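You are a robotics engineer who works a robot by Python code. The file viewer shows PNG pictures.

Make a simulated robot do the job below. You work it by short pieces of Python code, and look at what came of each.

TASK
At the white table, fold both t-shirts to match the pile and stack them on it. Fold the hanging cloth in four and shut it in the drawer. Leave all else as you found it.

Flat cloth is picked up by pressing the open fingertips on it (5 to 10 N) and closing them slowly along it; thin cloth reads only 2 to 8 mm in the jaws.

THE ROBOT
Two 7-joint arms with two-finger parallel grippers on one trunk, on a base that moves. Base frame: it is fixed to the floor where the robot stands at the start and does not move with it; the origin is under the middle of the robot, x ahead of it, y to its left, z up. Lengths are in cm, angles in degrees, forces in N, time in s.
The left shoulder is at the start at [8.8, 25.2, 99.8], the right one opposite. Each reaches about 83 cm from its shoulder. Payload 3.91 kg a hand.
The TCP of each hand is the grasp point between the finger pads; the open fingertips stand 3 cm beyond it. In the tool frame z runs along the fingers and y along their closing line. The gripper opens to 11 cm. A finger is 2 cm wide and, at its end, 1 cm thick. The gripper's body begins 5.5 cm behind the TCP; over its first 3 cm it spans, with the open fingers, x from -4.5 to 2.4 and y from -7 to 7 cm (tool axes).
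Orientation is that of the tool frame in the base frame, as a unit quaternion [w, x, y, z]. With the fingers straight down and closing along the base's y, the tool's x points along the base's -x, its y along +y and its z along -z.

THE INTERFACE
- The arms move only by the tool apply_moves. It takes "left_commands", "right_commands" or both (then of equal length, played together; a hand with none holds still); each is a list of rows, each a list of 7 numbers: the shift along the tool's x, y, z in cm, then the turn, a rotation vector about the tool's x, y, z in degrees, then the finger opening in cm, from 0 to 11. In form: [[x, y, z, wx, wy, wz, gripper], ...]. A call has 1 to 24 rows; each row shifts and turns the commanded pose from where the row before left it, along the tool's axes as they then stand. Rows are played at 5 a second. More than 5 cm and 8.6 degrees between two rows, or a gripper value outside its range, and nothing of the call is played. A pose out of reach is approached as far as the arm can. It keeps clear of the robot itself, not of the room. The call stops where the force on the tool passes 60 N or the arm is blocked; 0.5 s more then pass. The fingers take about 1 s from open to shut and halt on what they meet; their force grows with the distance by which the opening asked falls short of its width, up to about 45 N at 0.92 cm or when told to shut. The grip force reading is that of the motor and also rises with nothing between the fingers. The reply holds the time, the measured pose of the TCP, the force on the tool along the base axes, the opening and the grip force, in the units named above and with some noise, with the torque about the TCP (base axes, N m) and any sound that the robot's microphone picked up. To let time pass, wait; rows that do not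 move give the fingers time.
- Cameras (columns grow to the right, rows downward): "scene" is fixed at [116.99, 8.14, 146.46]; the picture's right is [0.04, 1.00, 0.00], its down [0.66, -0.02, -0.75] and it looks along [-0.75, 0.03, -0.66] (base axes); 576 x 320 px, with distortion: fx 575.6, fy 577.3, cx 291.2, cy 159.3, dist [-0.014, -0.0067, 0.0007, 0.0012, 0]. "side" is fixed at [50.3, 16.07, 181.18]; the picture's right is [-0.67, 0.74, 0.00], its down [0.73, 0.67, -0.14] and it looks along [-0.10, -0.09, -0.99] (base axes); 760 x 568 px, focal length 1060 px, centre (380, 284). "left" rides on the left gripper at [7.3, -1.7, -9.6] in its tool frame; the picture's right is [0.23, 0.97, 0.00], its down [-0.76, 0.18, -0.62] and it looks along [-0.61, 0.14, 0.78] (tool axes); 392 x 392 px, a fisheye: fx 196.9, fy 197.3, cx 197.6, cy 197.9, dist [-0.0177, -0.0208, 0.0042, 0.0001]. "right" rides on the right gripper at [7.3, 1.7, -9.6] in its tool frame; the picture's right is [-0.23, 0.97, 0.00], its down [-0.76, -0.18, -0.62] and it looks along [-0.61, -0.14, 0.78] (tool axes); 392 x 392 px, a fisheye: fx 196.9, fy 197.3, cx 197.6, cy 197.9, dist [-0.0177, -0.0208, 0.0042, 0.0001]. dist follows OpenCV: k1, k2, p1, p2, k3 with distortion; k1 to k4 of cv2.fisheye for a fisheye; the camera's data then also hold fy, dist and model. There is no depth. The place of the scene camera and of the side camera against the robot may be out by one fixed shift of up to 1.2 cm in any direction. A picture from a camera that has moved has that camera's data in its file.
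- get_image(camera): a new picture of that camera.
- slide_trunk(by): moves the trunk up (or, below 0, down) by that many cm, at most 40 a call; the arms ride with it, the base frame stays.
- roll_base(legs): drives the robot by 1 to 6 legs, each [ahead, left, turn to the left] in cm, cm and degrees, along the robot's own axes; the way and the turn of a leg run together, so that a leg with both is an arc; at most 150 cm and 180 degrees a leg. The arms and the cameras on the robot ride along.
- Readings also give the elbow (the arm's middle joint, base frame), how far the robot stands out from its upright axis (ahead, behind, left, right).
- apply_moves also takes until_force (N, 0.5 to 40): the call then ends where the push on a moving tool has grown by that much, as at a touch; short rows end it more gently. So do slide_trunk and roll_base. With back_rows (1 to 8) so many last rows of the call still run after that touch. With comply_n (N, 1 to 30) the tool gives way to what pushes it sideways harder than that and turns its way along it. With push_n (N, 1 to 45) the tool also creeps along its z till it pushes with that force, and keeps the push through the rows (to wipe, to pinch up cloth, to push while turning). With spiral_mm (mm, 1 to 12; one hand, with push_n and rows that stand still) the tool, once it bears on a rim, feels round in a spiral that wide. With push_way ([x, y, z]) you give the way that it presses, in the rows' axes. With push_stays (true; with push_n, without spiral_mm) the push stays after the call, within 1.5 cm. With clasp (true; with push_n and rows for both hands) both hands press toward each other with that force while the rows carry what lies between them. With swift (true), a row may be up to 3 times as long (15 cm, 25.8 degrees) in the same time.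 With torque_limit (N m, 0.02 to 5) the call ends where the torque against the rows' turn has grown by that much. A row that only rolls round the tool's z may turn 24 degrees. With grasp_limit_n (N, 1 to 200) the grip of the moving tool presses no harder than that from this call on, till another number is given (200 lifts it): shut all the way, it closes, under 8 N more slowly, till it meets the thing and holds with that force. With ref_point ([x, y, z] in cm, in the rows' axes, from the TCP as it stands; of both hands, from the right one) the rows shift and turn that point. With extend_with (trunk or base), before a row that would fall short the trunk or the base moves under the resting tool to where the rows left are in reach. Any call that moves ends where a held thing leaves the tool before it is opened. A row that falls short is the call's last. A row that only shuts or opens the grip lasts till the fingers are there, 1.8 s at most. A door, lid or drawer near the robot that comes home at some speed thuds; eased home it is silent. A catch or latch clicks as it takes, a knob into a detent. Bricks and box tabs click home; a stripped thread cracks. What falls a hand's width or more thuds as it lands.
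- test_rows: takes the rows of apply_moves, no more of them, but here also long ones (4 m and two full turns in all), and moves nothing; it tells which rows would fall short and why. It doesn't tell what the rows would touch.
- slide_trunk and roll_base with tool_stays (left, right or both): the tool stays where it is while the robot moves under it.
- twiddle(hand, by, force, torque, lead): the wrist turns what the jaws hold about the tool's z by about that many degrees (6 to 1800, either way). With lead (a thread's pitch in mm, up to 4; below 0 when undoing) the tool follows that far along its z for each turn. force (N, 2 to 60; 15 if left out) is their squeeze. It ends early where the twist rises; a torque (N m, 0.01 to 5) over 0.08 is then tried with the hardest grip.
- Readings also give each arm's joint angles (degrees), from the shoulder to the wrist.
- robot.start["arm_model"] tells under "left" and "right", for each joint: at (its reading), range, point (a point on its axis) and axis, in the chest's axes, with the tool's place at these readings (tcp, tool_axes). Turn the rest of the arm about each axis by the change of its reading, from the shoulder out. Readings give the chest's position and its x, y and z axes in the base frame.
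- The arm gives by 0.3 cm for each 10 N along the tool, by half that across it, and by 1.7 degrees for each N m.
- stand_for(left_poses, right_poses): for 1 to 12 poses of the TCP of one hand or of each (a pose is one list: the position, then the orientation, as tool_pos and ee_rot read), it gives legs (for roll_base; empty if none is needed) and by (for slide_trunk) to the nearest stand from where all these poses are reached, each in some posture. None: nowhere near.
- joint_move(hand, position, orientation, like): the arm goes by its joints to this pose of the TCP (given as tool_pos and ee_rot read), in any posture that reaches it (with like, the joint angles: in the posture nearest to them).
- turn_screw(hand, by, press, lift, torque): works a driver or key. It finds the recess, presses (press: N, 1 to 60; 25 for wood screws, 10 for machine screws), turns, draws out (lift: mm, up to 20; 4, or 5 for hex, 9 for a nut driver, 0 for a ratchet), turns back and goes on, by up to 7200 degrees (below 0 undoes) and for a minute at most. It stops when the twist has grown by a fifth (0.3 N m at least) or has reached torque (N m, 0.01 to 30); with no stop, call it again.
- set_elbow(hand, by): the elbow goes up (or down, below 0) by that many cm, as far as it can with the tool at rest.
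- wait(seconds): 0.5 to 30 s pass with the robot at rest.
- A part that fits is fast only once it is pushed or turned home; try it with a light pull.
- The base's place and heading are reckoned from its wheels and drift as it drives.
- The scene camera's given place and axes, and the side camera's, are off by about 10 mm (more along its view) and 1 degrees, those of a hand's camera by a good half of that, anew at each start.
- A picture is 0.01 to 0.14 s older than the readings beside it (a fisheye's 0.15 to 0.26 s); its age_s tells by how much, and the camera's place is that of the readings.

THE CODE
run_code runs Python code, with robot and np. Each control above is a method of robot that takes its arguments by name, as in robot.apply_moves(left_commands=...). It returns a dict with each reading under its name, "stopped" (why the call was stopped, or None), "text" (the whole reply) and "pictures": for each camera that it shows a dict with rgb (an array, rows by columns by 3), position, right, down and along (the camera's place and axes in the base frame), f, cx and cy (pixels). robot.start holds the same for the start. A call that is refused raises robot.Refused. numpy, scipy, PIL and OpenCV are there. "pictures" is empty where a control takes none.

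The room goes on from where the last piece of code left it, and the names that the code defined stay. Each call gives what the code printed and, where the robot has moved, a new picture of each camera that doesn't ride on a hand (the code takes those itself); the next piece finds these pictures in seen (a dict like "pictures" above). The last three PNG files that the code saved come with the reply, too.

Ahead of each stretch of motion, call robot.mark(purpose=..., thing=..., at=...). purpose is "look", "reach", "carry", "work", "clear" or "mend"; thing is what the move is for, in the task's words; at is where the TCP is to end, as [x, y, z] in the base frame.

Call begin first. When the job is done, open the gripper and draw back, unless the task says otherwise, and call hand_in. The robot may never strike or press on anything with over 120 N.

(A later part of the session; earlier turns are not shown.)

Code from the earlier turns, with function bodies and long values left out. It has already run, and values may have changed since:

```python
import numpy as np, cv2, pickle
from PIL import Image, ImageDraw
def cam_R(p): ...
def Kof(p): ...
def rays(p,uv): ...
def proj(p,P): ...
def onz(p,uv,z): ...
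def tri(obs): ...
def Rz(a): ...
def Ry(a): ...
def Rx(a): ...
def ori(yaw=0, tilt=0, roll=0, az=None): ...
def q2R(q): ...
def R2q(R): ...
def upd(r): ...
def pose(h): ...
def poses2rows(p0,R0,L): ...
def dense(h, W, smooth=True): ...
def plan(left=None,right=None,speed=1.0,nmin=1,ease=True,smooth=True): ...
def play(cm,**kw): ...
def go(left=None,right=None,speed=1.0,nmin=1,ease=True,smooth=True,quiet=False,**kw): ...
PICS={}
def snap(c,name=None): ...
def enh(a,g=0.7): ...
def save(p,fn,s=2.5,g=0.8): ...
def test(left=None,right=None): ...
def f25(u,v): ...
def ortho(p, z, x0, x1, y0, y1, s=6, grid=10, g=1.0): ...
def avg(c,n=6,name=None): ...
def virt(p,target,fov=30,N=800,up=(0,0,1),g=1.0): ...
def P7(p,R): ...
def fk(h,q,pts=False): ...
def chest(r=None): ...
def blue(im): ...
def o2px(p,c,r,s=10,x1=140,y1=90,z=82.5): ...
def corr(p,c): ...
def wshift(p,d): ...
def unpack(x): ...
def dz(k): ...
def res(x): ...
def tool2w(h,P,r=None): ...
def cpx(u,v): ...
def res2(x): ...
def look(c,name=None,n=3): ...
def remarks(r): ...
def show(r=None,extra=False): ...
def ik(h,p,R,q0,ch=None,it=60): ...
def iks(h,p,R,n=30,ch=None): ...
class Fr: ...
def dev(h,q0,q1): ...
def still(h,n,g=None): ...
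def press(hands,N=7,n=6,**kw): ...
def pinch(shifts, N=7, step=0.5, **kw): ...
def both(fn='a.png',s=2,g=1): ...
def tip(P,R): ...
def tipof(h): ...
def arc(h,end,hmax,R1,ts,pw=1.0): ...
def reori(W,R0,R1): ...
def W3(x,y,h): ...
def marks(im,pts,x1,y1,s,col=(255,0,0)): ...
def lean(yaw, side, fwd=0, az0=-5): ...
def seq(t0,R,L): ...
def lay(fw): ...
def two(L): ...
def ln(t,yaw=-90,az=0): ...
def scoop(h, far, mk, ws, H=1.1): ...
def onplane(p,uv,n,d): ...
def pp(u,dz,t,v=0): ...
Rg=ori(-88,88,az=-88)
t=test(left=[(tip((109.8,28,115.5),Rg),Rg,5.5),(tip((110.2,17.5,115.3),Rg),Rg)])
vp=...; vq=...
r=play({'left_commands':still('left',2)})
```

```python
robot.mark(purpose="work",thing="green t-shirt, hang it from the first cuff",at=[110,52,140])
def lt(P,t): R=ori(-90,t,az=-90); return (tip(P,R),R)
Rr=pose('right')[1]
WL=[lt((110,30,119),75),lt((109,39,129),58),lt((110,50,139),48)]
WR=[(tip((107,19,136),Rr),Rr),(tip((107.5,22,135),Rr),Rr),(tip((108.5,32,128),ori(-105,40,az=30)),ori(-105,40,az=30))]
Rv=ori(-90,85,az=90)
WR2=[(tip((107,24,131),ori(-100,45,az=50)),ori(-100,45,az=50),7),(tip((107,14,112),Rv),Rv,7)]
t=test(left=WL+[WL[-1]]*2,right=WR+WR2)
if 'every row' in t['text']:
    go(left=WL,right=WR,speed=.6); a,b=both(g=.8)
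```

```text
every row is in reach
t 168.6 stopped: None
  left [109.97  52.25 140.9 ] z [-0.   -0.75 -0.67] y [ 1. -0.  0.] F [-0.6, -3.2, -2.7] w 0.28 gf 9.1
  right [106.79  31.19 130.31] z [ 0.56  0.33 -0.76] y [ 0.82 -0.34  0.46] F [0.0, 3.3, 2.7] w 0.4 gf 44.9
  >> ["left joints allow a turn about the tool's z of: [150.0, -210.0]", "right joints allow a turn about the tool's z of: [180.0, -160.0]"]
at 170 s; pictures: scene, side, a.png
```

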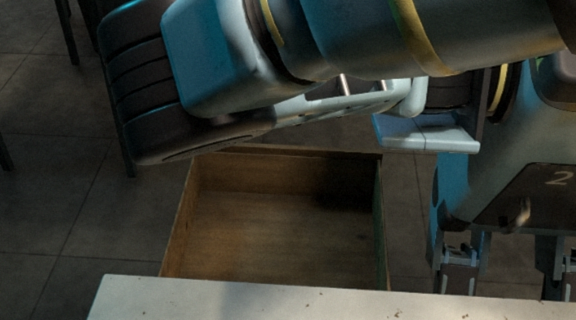

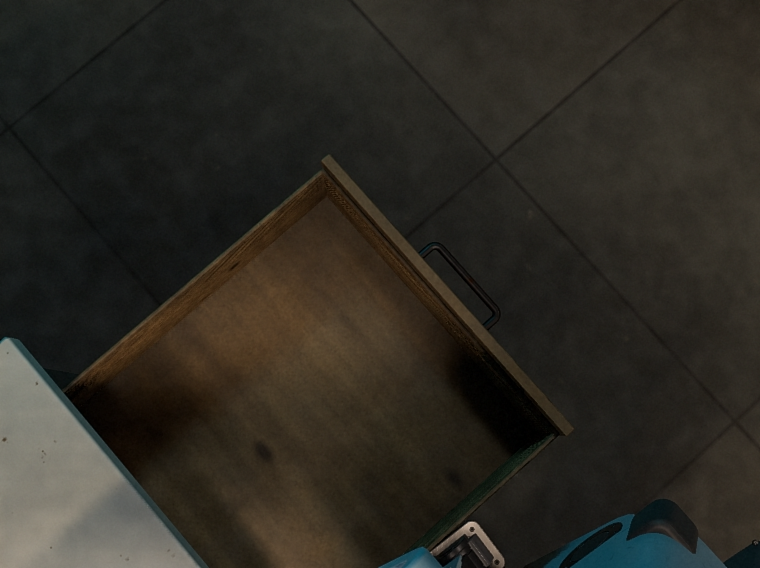

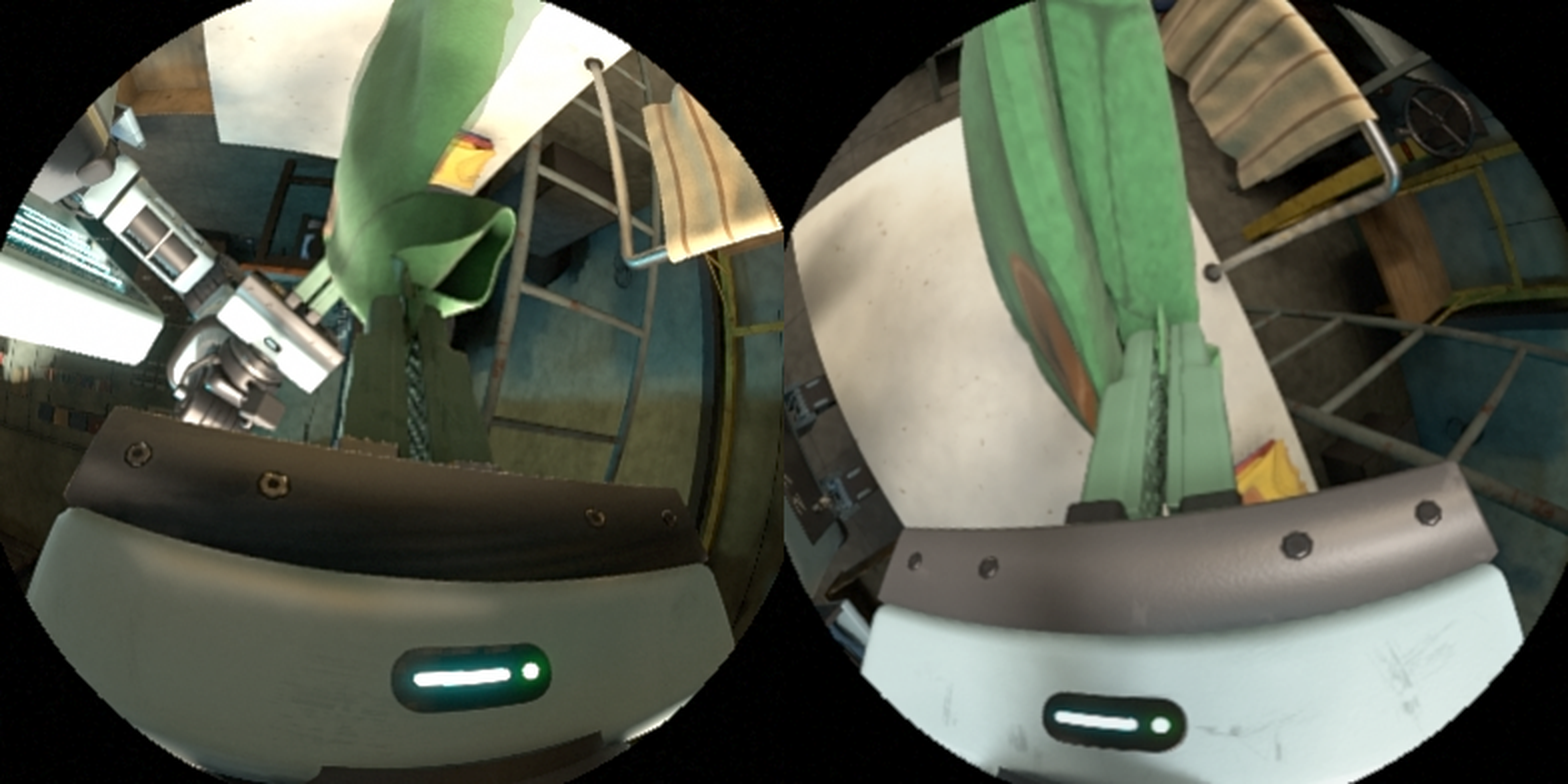

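```python
robot.mark(purpose="reach",thing="green t-shirt, second cuff",at=[108,44,92])
p,R=pose('right')
go(right=[(p+[0,1.5,0],R,4)],nmin=3,ease=False,quiet=True)
Rv=ori(-90,75,az=90)
WR2=[(tip((107,26,131),ori(-100,45,az=50)),ori(-100,45,az=50),7),(tip((107,20,112),Rv),Rv,7)]
t=test(right=WR2)
if 'every row' in t['text']:
    go(right=WR2); upd(robot.wait(seconds=1.5)); a,b=both(g=.8)
    im,vp=virt(b,(109,50,108),80,1000,g=.8); Image.fromarray(im).save('b.png')
```

```text
every row is in reach
t 173.9 stopped: None
  left [109.91  52.3  140.93] z [-0.   -0.75 -0.66] y [ 1. -0.  0.] F [-0.3, -0.4, -0.7] w 0.28 gf 9.6
  right [106.97  17.11 112.74] z [ 0.01  0.97 -0.26] y [ 1.   -0.01  0.  ] F [0.8, 0.2, 2.5] w 6.97 gf 0.0
  >> ["right joints allow a turn about the tool's z of: [260.0, -130.0]"]
at 177 s; pictures: scene, side, a.png, b.png
```

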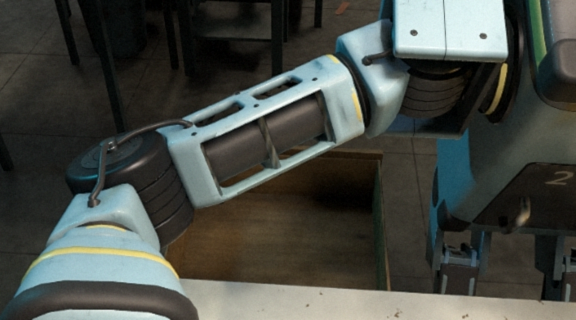

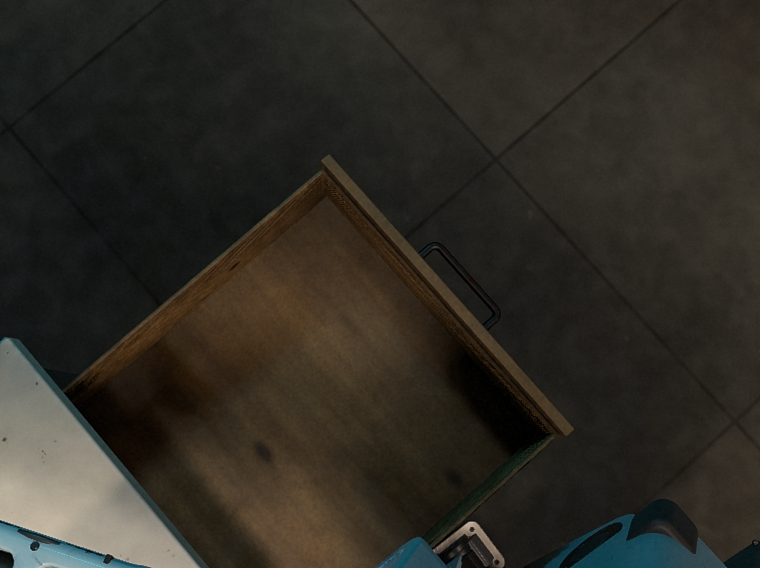

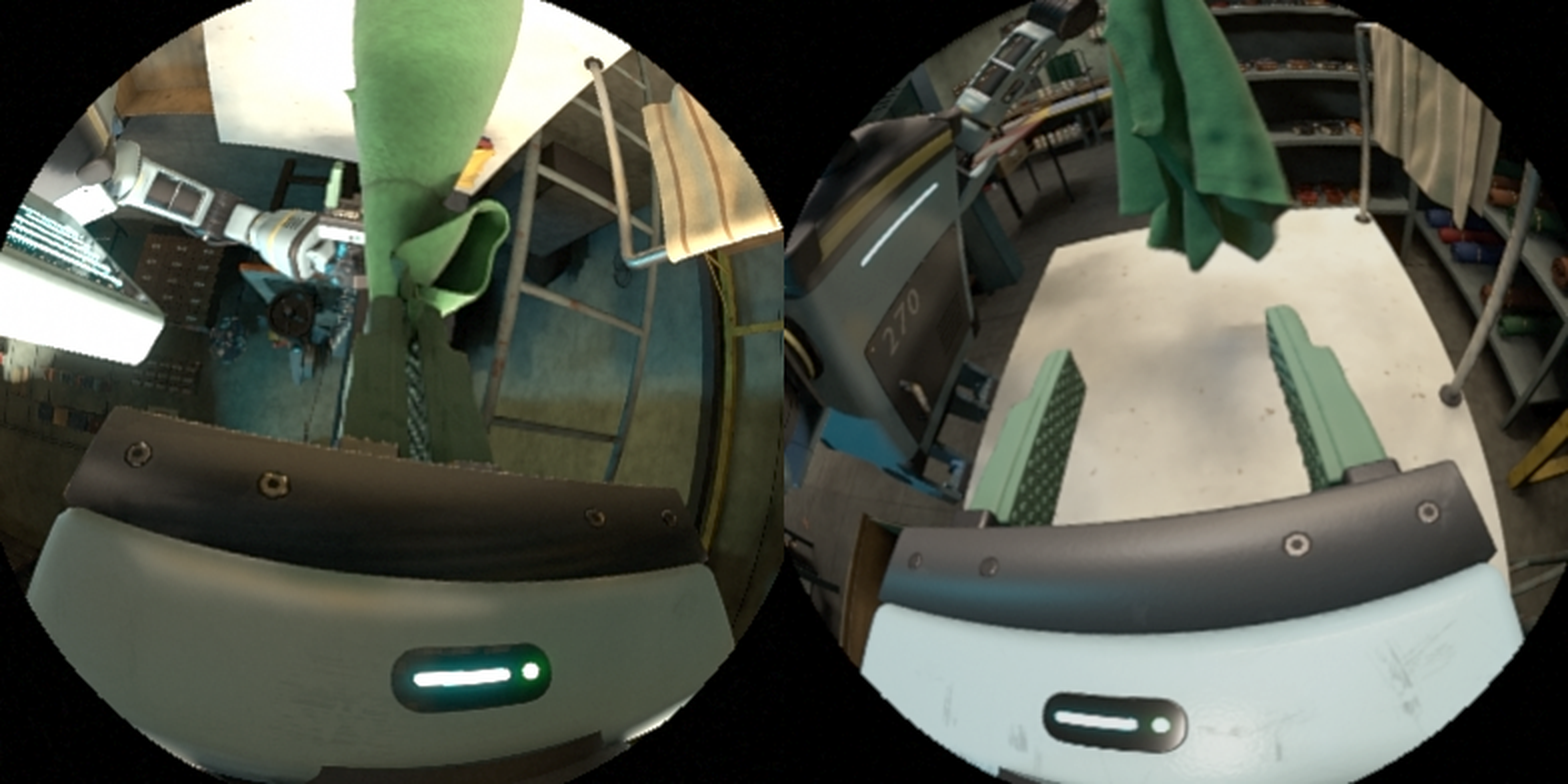

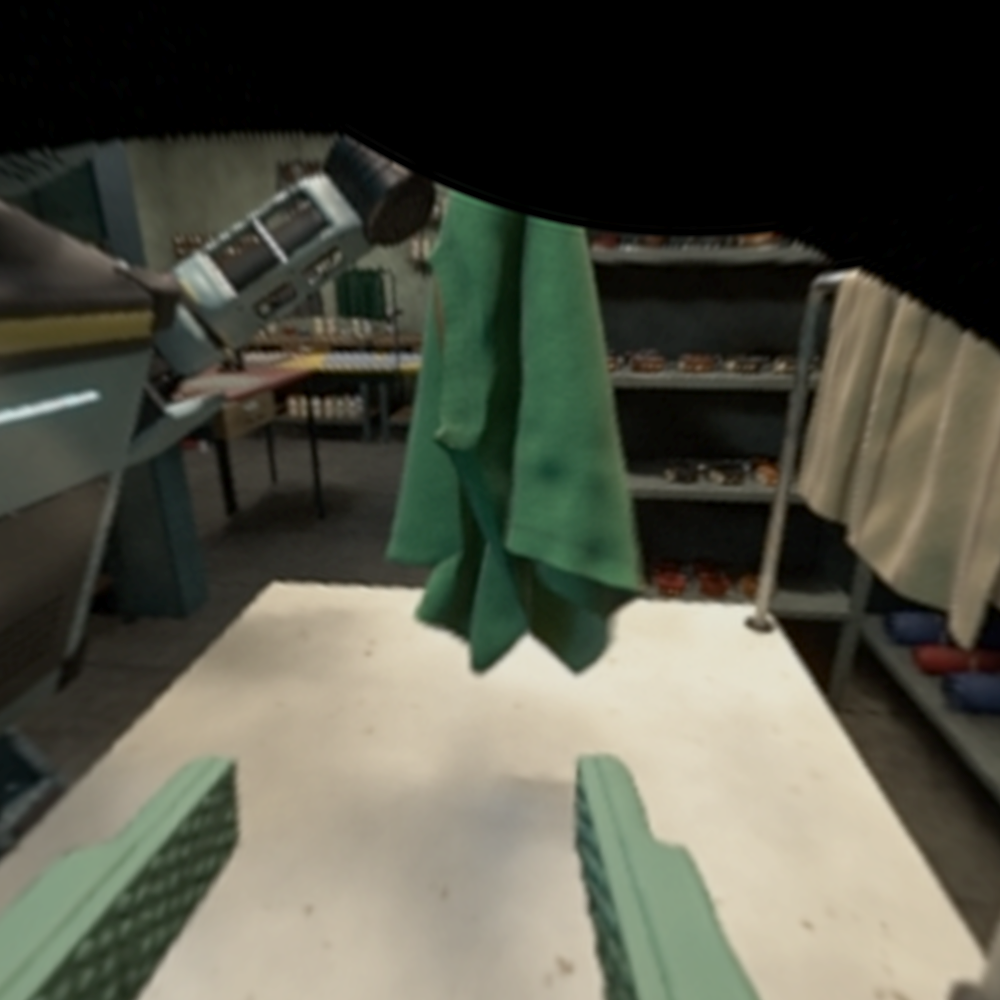

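```python
b=look('right','H2r',10); a=look('left','H2l',4)
im,vp=virt(b,(110,50,104),44,1000,g=.6)
def stretch(im,lo=2,hi=98,mask=None):
    g=im[...,1].astype(float); m=(im[...,1]>im[...,0]*1.15) if mask is None else mask
    l,h=np.percentile(g[m],[lo,hi]); return np.clip((im.astype(float)-l*.8)/(h-l*.8)*235,0,255).astype(np.uint8)
Image.fromarray(stretch(im)).save('b.png')
print(b['position']); print(onplane(vp,[(500,500)],(0,1,0),48))
```

```text
[109.19  10.29 122.16]
[[109.96  48.   104.91]]
at 178 s; pictures: b.png
```

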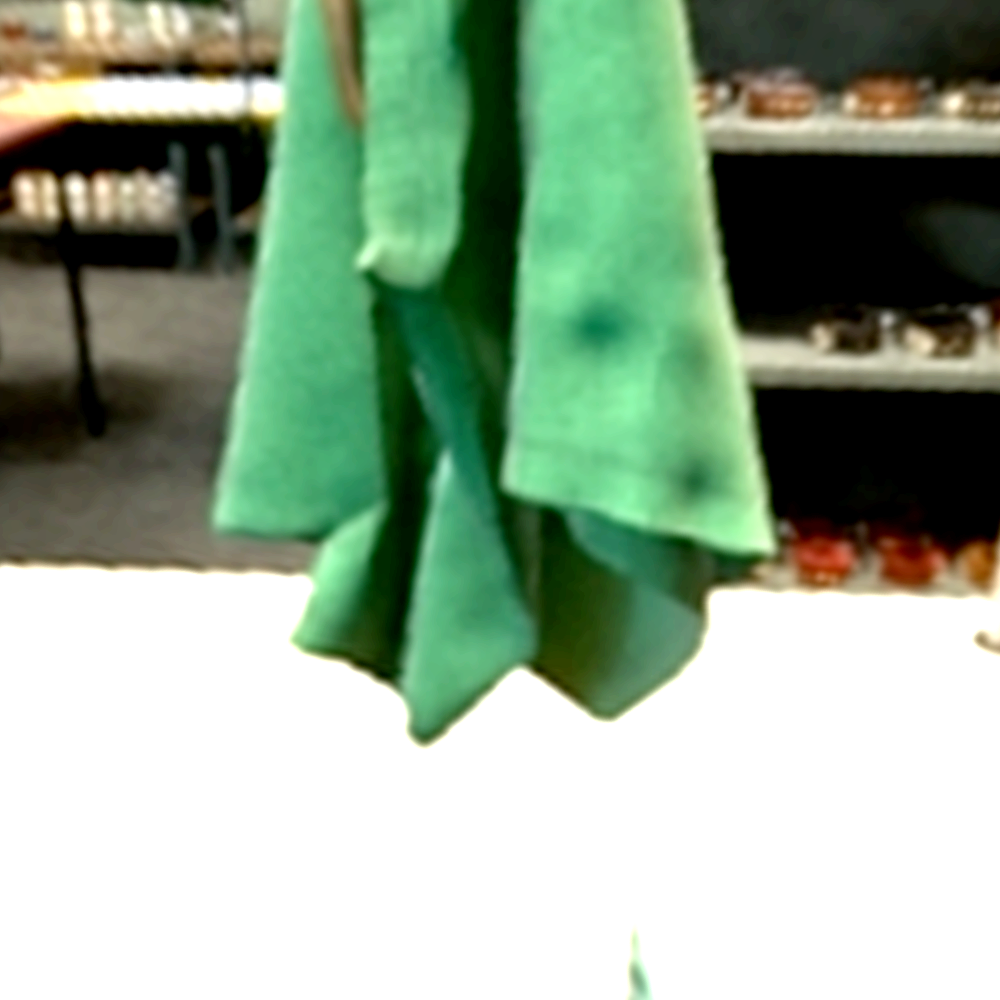

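```python
print(onplane(vp,[(422,742),(450,455),(365,262),(605,718)],(0,1,0),48))
Rv=ori(-90,78,az=90)
t=test(right=[(tip((106.5,34,97),Rv),Rv,6)])
if 'every row' in t['text']:
    go(right=[(tip((106.5,34,97),Rv),Rv,6)]); b=look('right','H3r',8); a=look('left','H3l',3)
    im,vq=virt(b,(109,49,100),60,1000,g=.7); Image.fromarray(im).save('b.png'); save(b,'a.png',s=2.2,g=.7)
```

```text
[[107.09  48.    95.16]
 [108.31  48.   106.56]
 [105.81  48.   113.  ]
 [113.79  48.    96.12]]
every row is in reach
t 179.2 stopped: None
  left [109.9   52.29 140.93] z [ 0.   -0.75 -0.66] y [ 1. -0.  0.] F [-0.1, -0.7, -1.1] w 0.28 gf 9.2
  right [106.42  31.16  97.65] z [ 0.01  0.98 -0.21] y [ 1.   -0.01 -0.01] F [1.0, 0.4, 2.5] w 6.08 gf 0.0
  >> ["right joints allow a turn about the tool's z of: [300.0, -110.0]"]
at 180 s; pictures: scene, side, b.png, a.png
```

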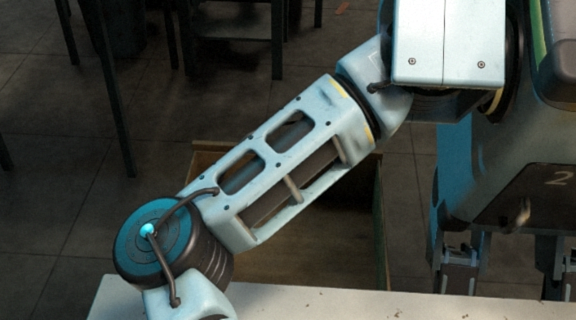

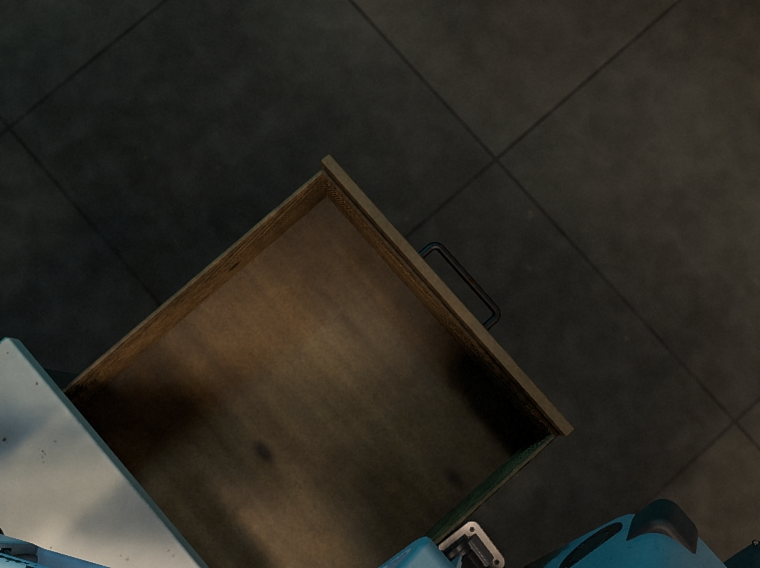

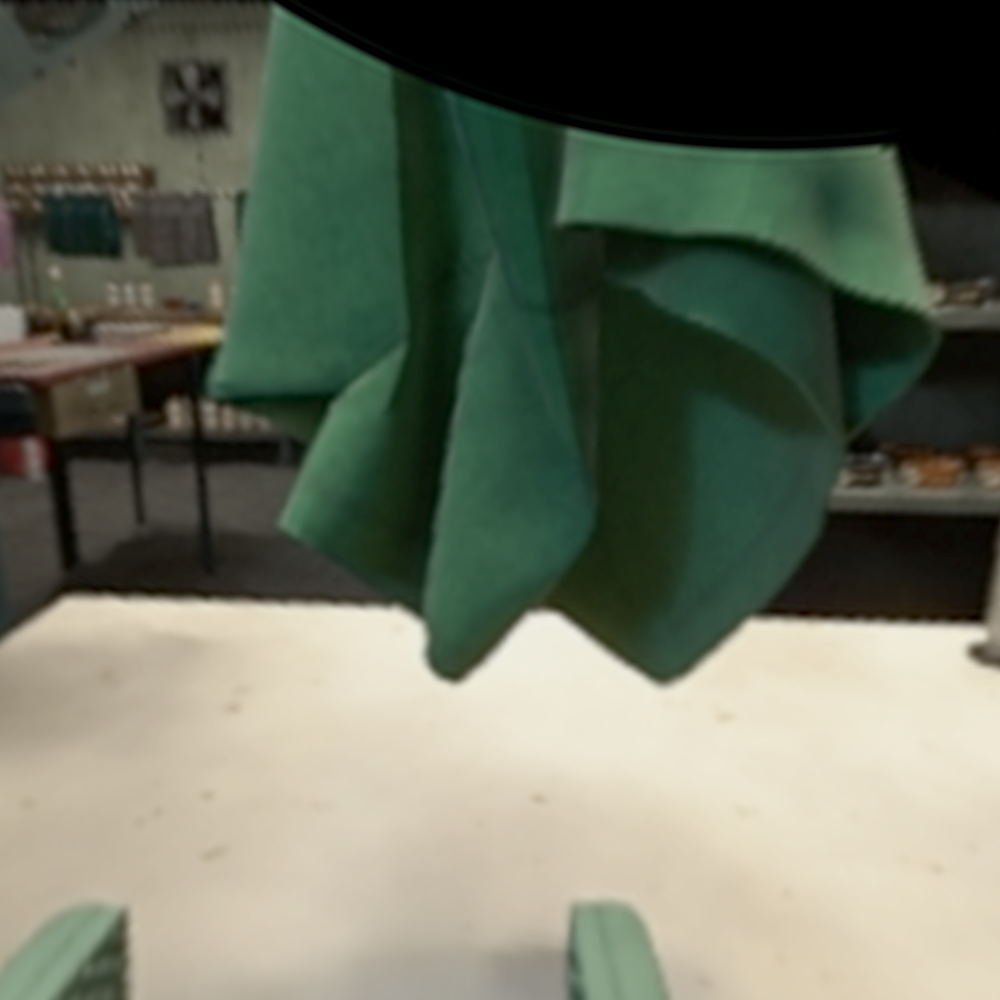

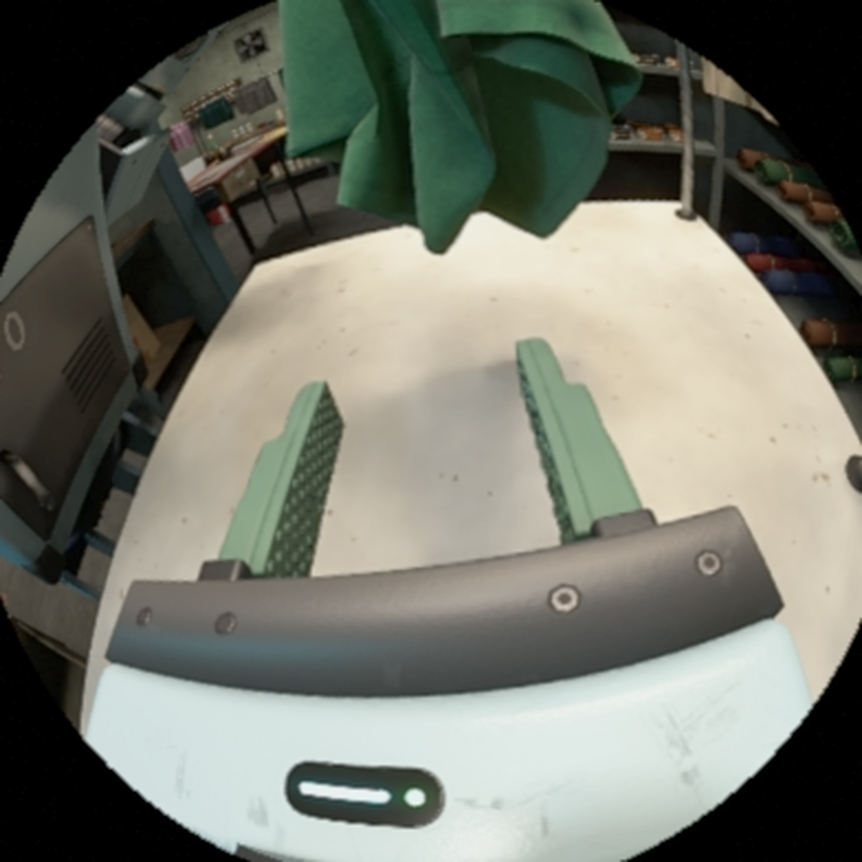

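```python
for n,u1,u2 in [('cuff a',(535,655),(595,520)),('cuff b',(422,742),(452,682)),('sh',(450,455),(495,258)),('left',(295,640),(280,522)),('hem c',(605,718),(665,685)),('ll',(215,527),(208,392)),('hem1',(505,490),(557,222)),('hem2',(773,552),(938,325)),('armpit?',(385,505),(405,345))]:
    print(n,*tri([(vp,u1),(vq,u2)]))
b=look('right','H3r',16)
im,vz=virt(b,(108,49,101),34,1000,g=1)
x=im.astype(float); g=x[...,1]; m=(x[...,1]>x[...,0]*1.2)
bl=cv2.GaussianBlur(np.where(m,g,0),(0,0),40)/np.maximum(cv2.GaussianBlur(m.astype(float),(0,0),40),1e-3)
Image.fromarray(np.clip(128+(g/np.maximum(bl,1)-1)*420,0,255).astype(np.uint8)).save('b.png')
```

```text
cuff a [111.22  45.19 100.52] [0.17, 0.17]
cuff b [107.15  51.01  93.  ] [0.23, 0.23]
sh [108.59  46.86 107.01] [0.25, 0.25]
left [102.75  47.64  99.75] [0.05, 0.05]
hem c [114.94  53.89  91.68] [0.51, 0.51]
ll [100.04  50.03 103.09] [0.16, 0.16]
hem1 [110.04  42.66 107.67] [0.05, 0.05]
hem2 [117.97  42.3  105.66] [0.18, 0.18]
armpit? [106.22  48.22 104.67] [0.13, 0.13]
at 180 s; pictures: b.png
```

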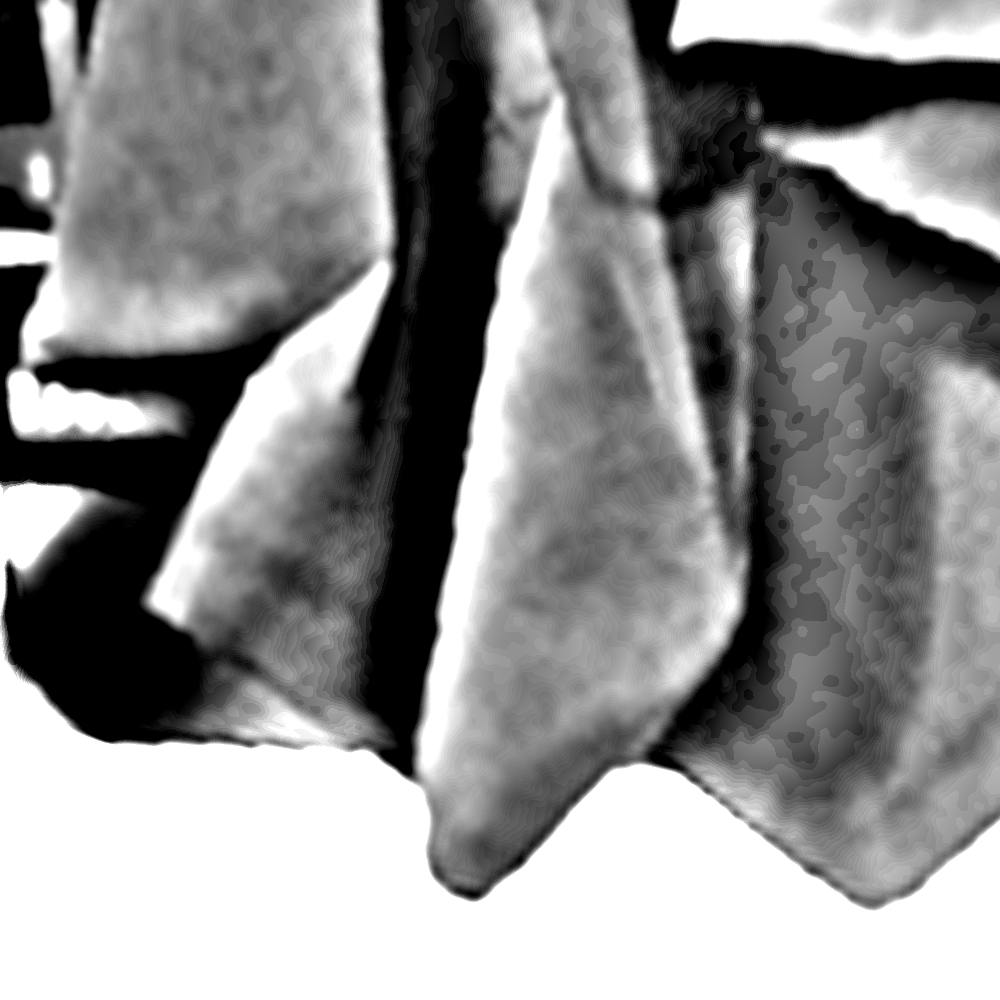

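```python
Rv=ori(-86,80,az=94)
WR=[(tip((107.8,44,95.2),Rv),Rv,5.2),(tip((107.6,52.0,94.5),Rv),Rv,5.0)]
t=test(right=WR)
if 'every row' in t['text']:
    go(right=WR,speed=.55); b=look('right',n=4); save(b,'a.png',s=2.2,g=.7)
```

```text
every row is in reach
t 181.6 stopped: None
  left [109.92  52.3  140.91] z [ 0.   -0.75 -0.66] y [ 1. -0.  0.] F [-0.4, -0.8, -1.1] w 0.28 gf 9.1
  right [107.81  49.02  95.04] z [-0.07  0.98 -0.17] y [1.   0.07 0.  ] F [1.2, 0.5, 2.4] w 4.99 gf 0.0
  >> ["right joints allow a turn about the tool's z of: [320.0, -110.0]"]
at 182 s; pictures: scene, side, a.png
```

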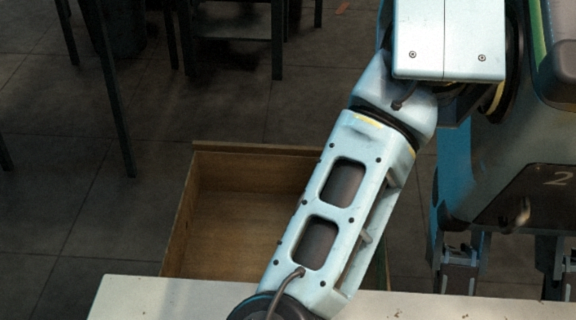

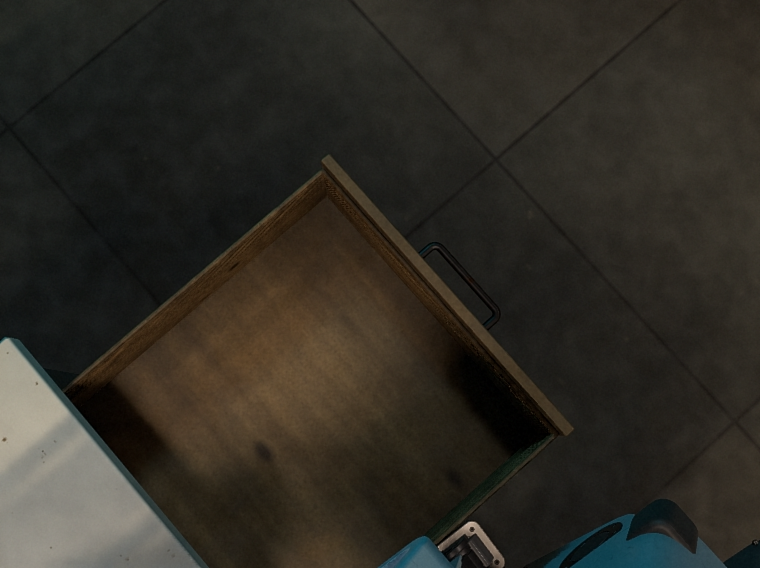

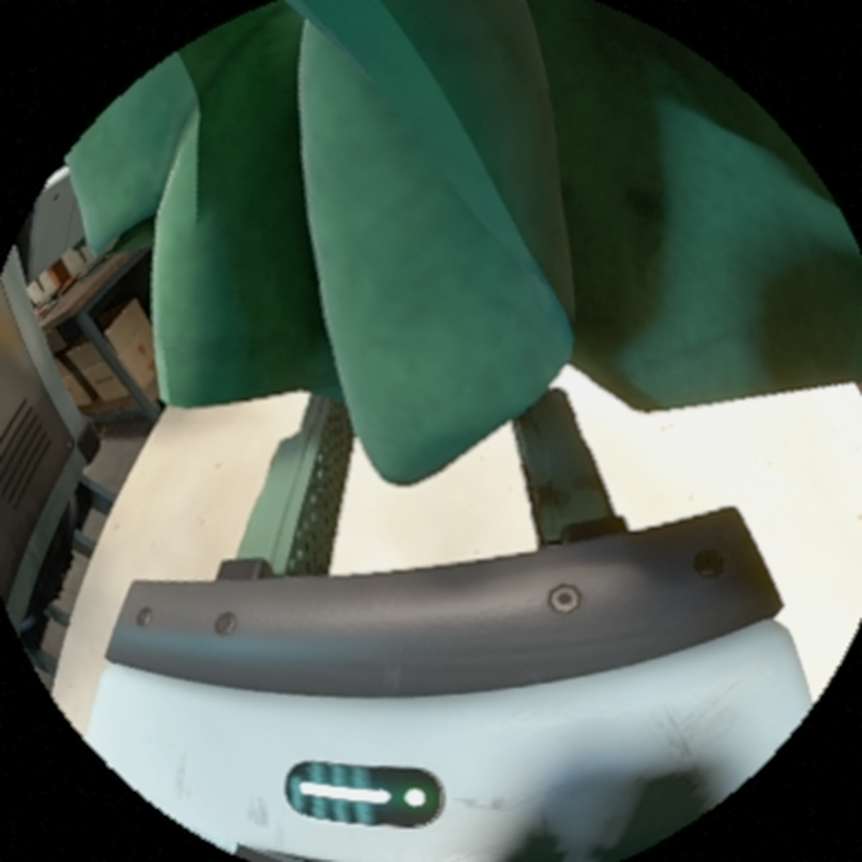

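```python
def s2p(u,v,s): return ((u+.5)/s-.5,(v+.5)/s-.5)
PICS['H4r']=b
for n,u1,u2,u3 in [('cuff a',(535,655),(595,520),(573,350)),('cuff b',(422,742),(452,682),(403,485)),('sh',(450,455),(495,258),(305,20)),('left',(295,640),(280,522),(163,403)),('hem c',(605,718),(665,685),(648,410)),('ll',(215,527),(208,392),(92,257))]:
    print(n,*tri([(vq,u2),(b,s2p(*u3,2.2))]),*tri([(vp,u1),(b,s2p(*u3,2.2))]))
print(b['position'],tipof('right'))
```

```text
cuff a [111.43  45.8  100.29] [0.04, 0.04] [111.16  45.13 100.72] [0.14, 0.14]
cuff b [107.45  48.06  94.52] [0.07, 0.07] [107.31  47.87  95.07] [0.26, 0.26]
sh [108.45  50.93 106.49] [0.69, 0.69] [108.27  50.01 105.73] [0.0, 0.0]
left [102.82  47.46  99.57] [0.23, 0.23] [102.82  47.6   99.53] [0.24, 0.24]
hem c [115.    51.15  92.85] [0.25, 0.25] [113.91  48.54  95.81] [0.08, 0.08]
ll [100.04  50.54 103.01] [0.06, 0.06] [ 99.79  50.66 102.84] [0.11, 0.11]
[110.52  41.52 103.82] [107.61  51.97  94.53]
at 182 s; pictures: none, as the robot has not moved
```

```python
go(right=[(tip((107.6,50.2,95.9),Rv),Rv,5.0)],nmin=3,ease=False,quiet=True)
go(right=[(pose('right')[0],Rv,0)],nmin=4,ease=False,quiet=True); r=play({'right_commands':still('right',2)}); show(r)
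b=look('right',n=3); save(b,'a.png',s=2.2,g=.7)
```

```text
t 184.7 stopped: None
  left [109.92  52.29 140.91] z [ 0.   -0.75 -0.66] y [ 1. -0.  0.] F [-0.2, -0.7, -1.2] w 0.28 gf 9.4
  right [107.82  47.21  96.41] z [-0.06  0.98 -0.17] y [ 1.    0.07 -0.  ] F [1.0, 0.5, 2.3] w 0.37 gf 45.1
  >> ["right joints allow a turn about the tool's z of: [320.0, -110.0]"]
at 185 s; pictures: scene, side, a.png
```

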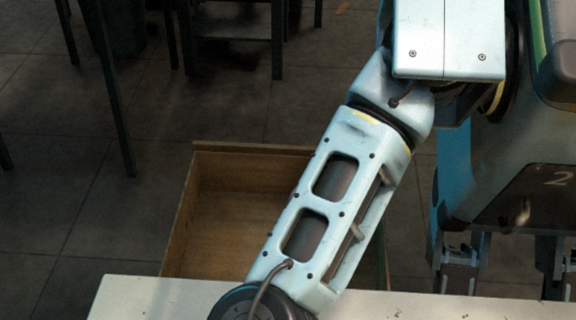

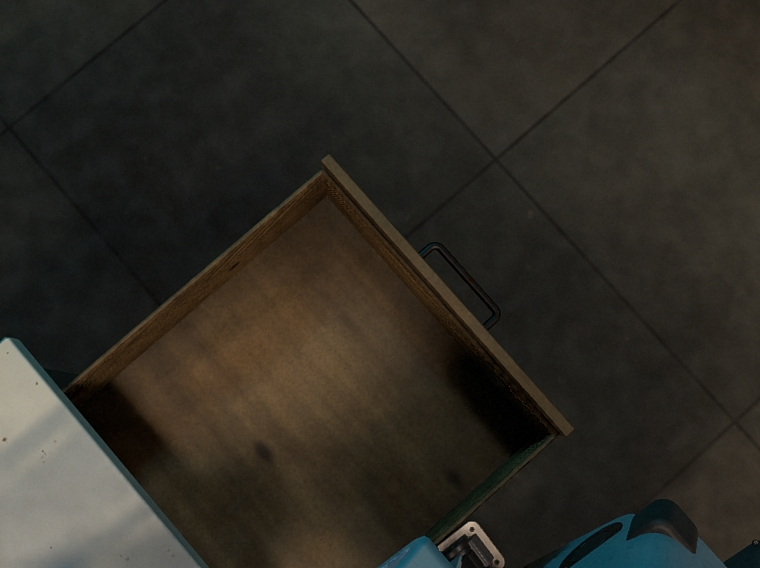

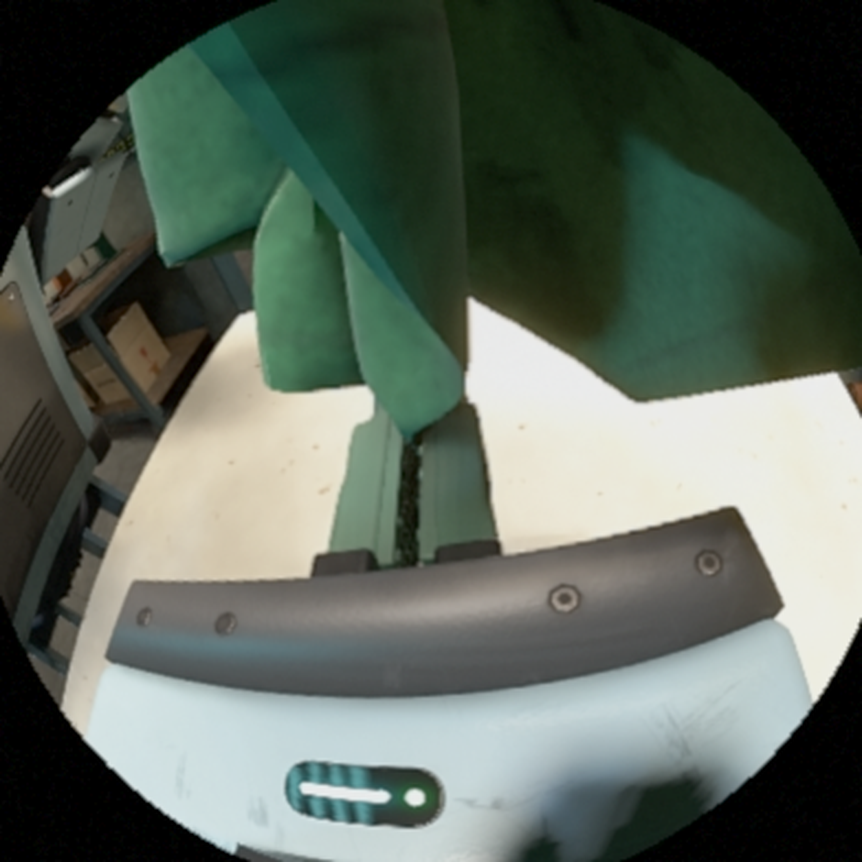

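```python
robot.mark(purpose="work",thing="green t-shirt, spread it between the hands",at=[108,29,130])
def spread(ang,c,d,tl,tr):
    e=np.array([0,np.cos(np.radians(ang)),np.sin(np.radians(ang))]); c=np.array(c,float)
    RL=ori(-90,tl,az=-90); RR=ori(-90,tr,az=90)
    return (tip(c+e*d/2,RL),RL),(tip(c-e*d/2,RR),RR)
S_=[spread(70,(108.5,49,119),40.5,42,68),spread(45,(108,49,122),40,36,52),spread(20,(107,50,126),40.5,30,36),spread(0,(106,50,128),42,25,25)]
WL=[s_[0] for s_ in S_]; WR=[s_[1] for s_ in S_]
t=test(left=WL,right=WR)
if 'every row' in t['text']:
    go(left=WL,right=WR,speed=.7,until_force=None) if False else go(left=WL,right=WR,speed=.7)
    upd(robot.wait(seconds=1)); show(); a,b=both(g=.8)
```

```text
every row is in reach
t 188.1 stopped: None
  left [105.94  72.24 130.81] z [-0.   -0.42 -0.91] y [ 1.    0.   -0.01] F [0.1, -0.8, -0.6] w 0.28 gf 9.3
  right [106.05  27.86 130.81] z [-0.    0.42 -0.91] y [ 1.  0. -0.] F [0.6, 0.5, 0.1] w 0.34 gf 45.1
  >> ["left joints allow a turn about the tool's z of: [140.0, -210.0]", "right joints allow a turn about the tool's z of: [220.0, -140.0]"]
t 189.2 stopped: None
  left [105.95  72.24 130.86] z [-0.   -0.42 -0.91] y [ 1.    0.01 -0.  ] F [0.1, -0.9, -0.5] w 0.28 gf 9.9
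  right [106.07  27.89 130.76] z [-0.    0.42 -0.91] y [ 1.  0. -0.] F [0.8, 0.4, 0.0] w 0.34 gf 44.9
at 189 s; pictures: scene, side, a.png
```

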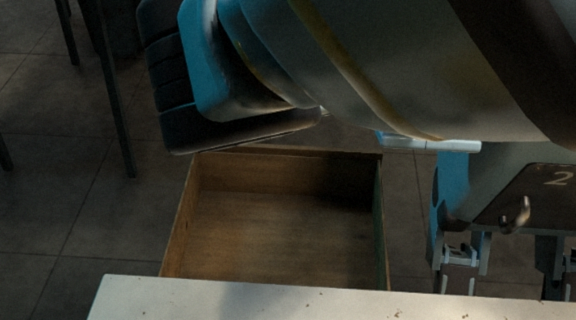

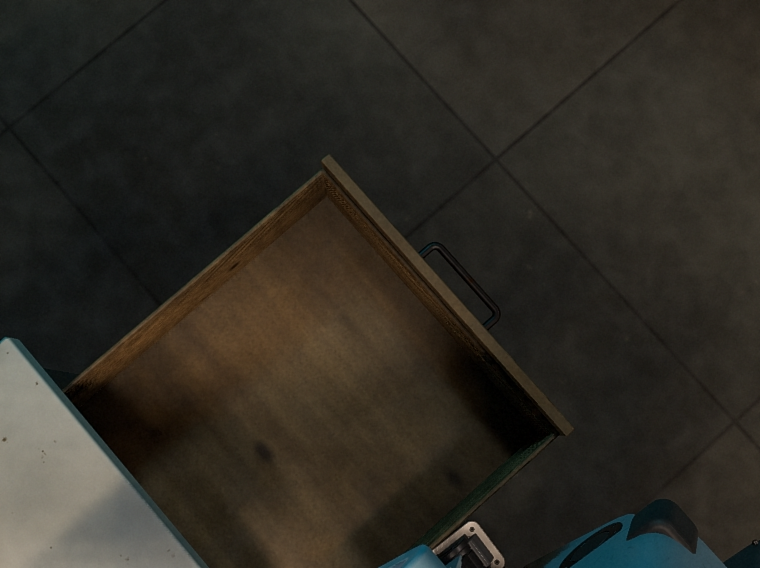

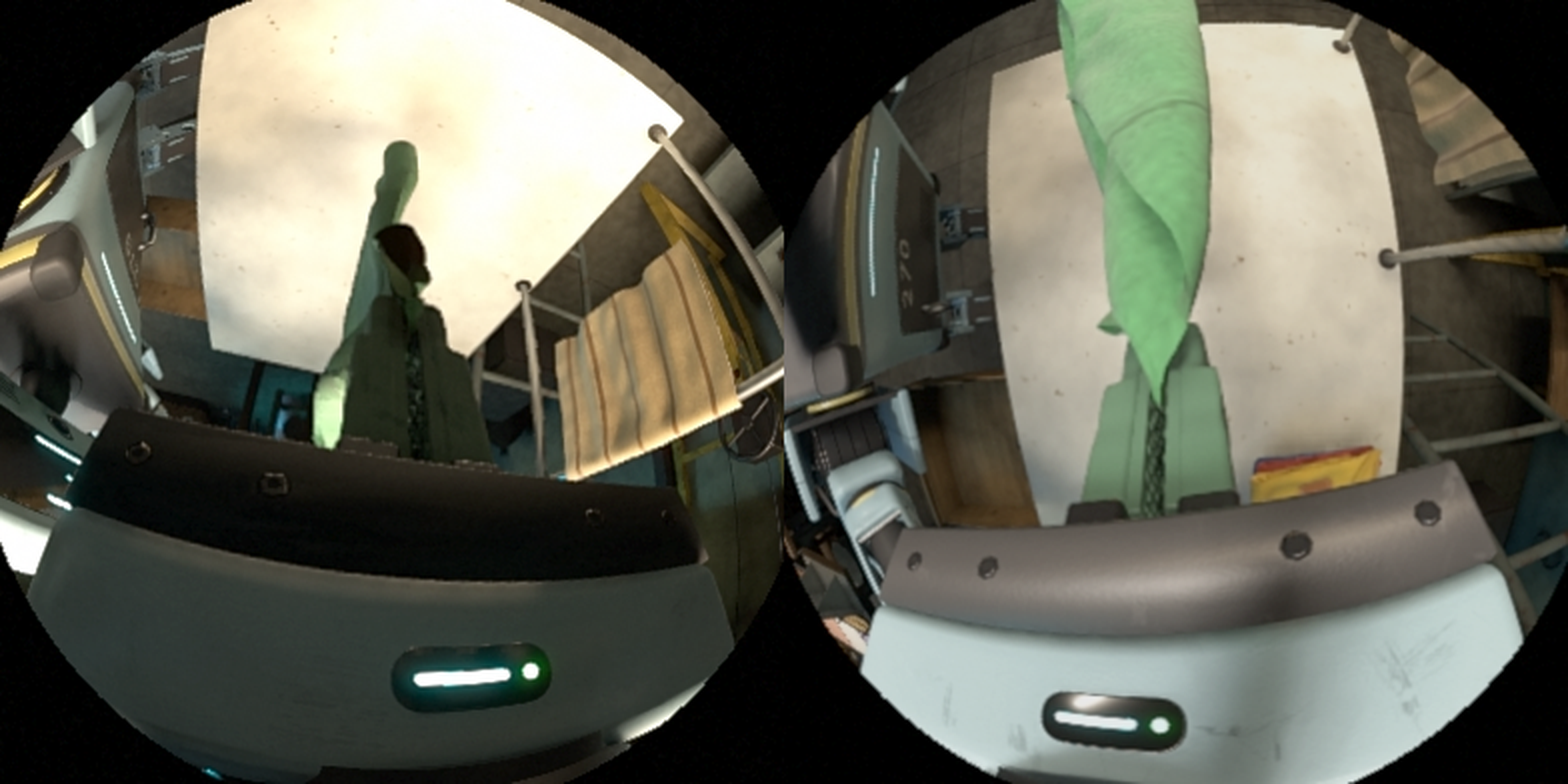

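```python
RL=ori(-96,35,az=-96); RR=ori(-96,66,az=84); c_=np.array([110,50,126.]); e_=Rz(-6)[:,1]
WL=[(tip(c_+e_*22,RL),RL)]; WR=[(tip(c_-e_*22,RR),RR)]
t=test(left=WL,right=WR)
if 'every row' in t['text']:
    go(left=WL,right=WR,speed=.7); upd(robot.wait(seconds=1)); show(); a,b=both(g=.8)
    im,vp=virt(b,(109,50,120),70,1000,g=.8); Image.fromarray(im).save('b.png')
```

```text
every row is in reach
t 191.4 stopped: None
  left [112.47  73.6  128.43] z [-0.06 -0.57 -0.82] y [ 0.99 -0.11  0.  ] F [-0.4, -1.5, -0.6] w 0.28 gf 9.2
  right [107.39  25.37 127.3 ] z [ 0.1   0.91 -0.4 ] y [ 0.99 -0.11 -0.  ] F [1.1, 1.4, 1.6] w 0.34 gf 45.3
  >> ["left joints allow a turn about the tool's z of: [130.0, -230.0]", "right joints allow a turn about the tool's z of: [240.0, -140.0]"]
t 192.5 stopped: None
  left [112.48  73.56 128.41] z [-0.06 -0.57 -0.82] y [ 0.99 -0.1   0.  ] F [-0.3, -1.8, -0.6] w 0.28 gf 9.6
  right [107.41  25.37 127.29] z [ 0.1   0.91 -0.4 ] y [ 0.99 -0.11 -0.  ] F [1.1, 1.3, 1.6] w 0.34 gf 45.0
at 194 s; pictures: scene, side, a.png, b.png
```

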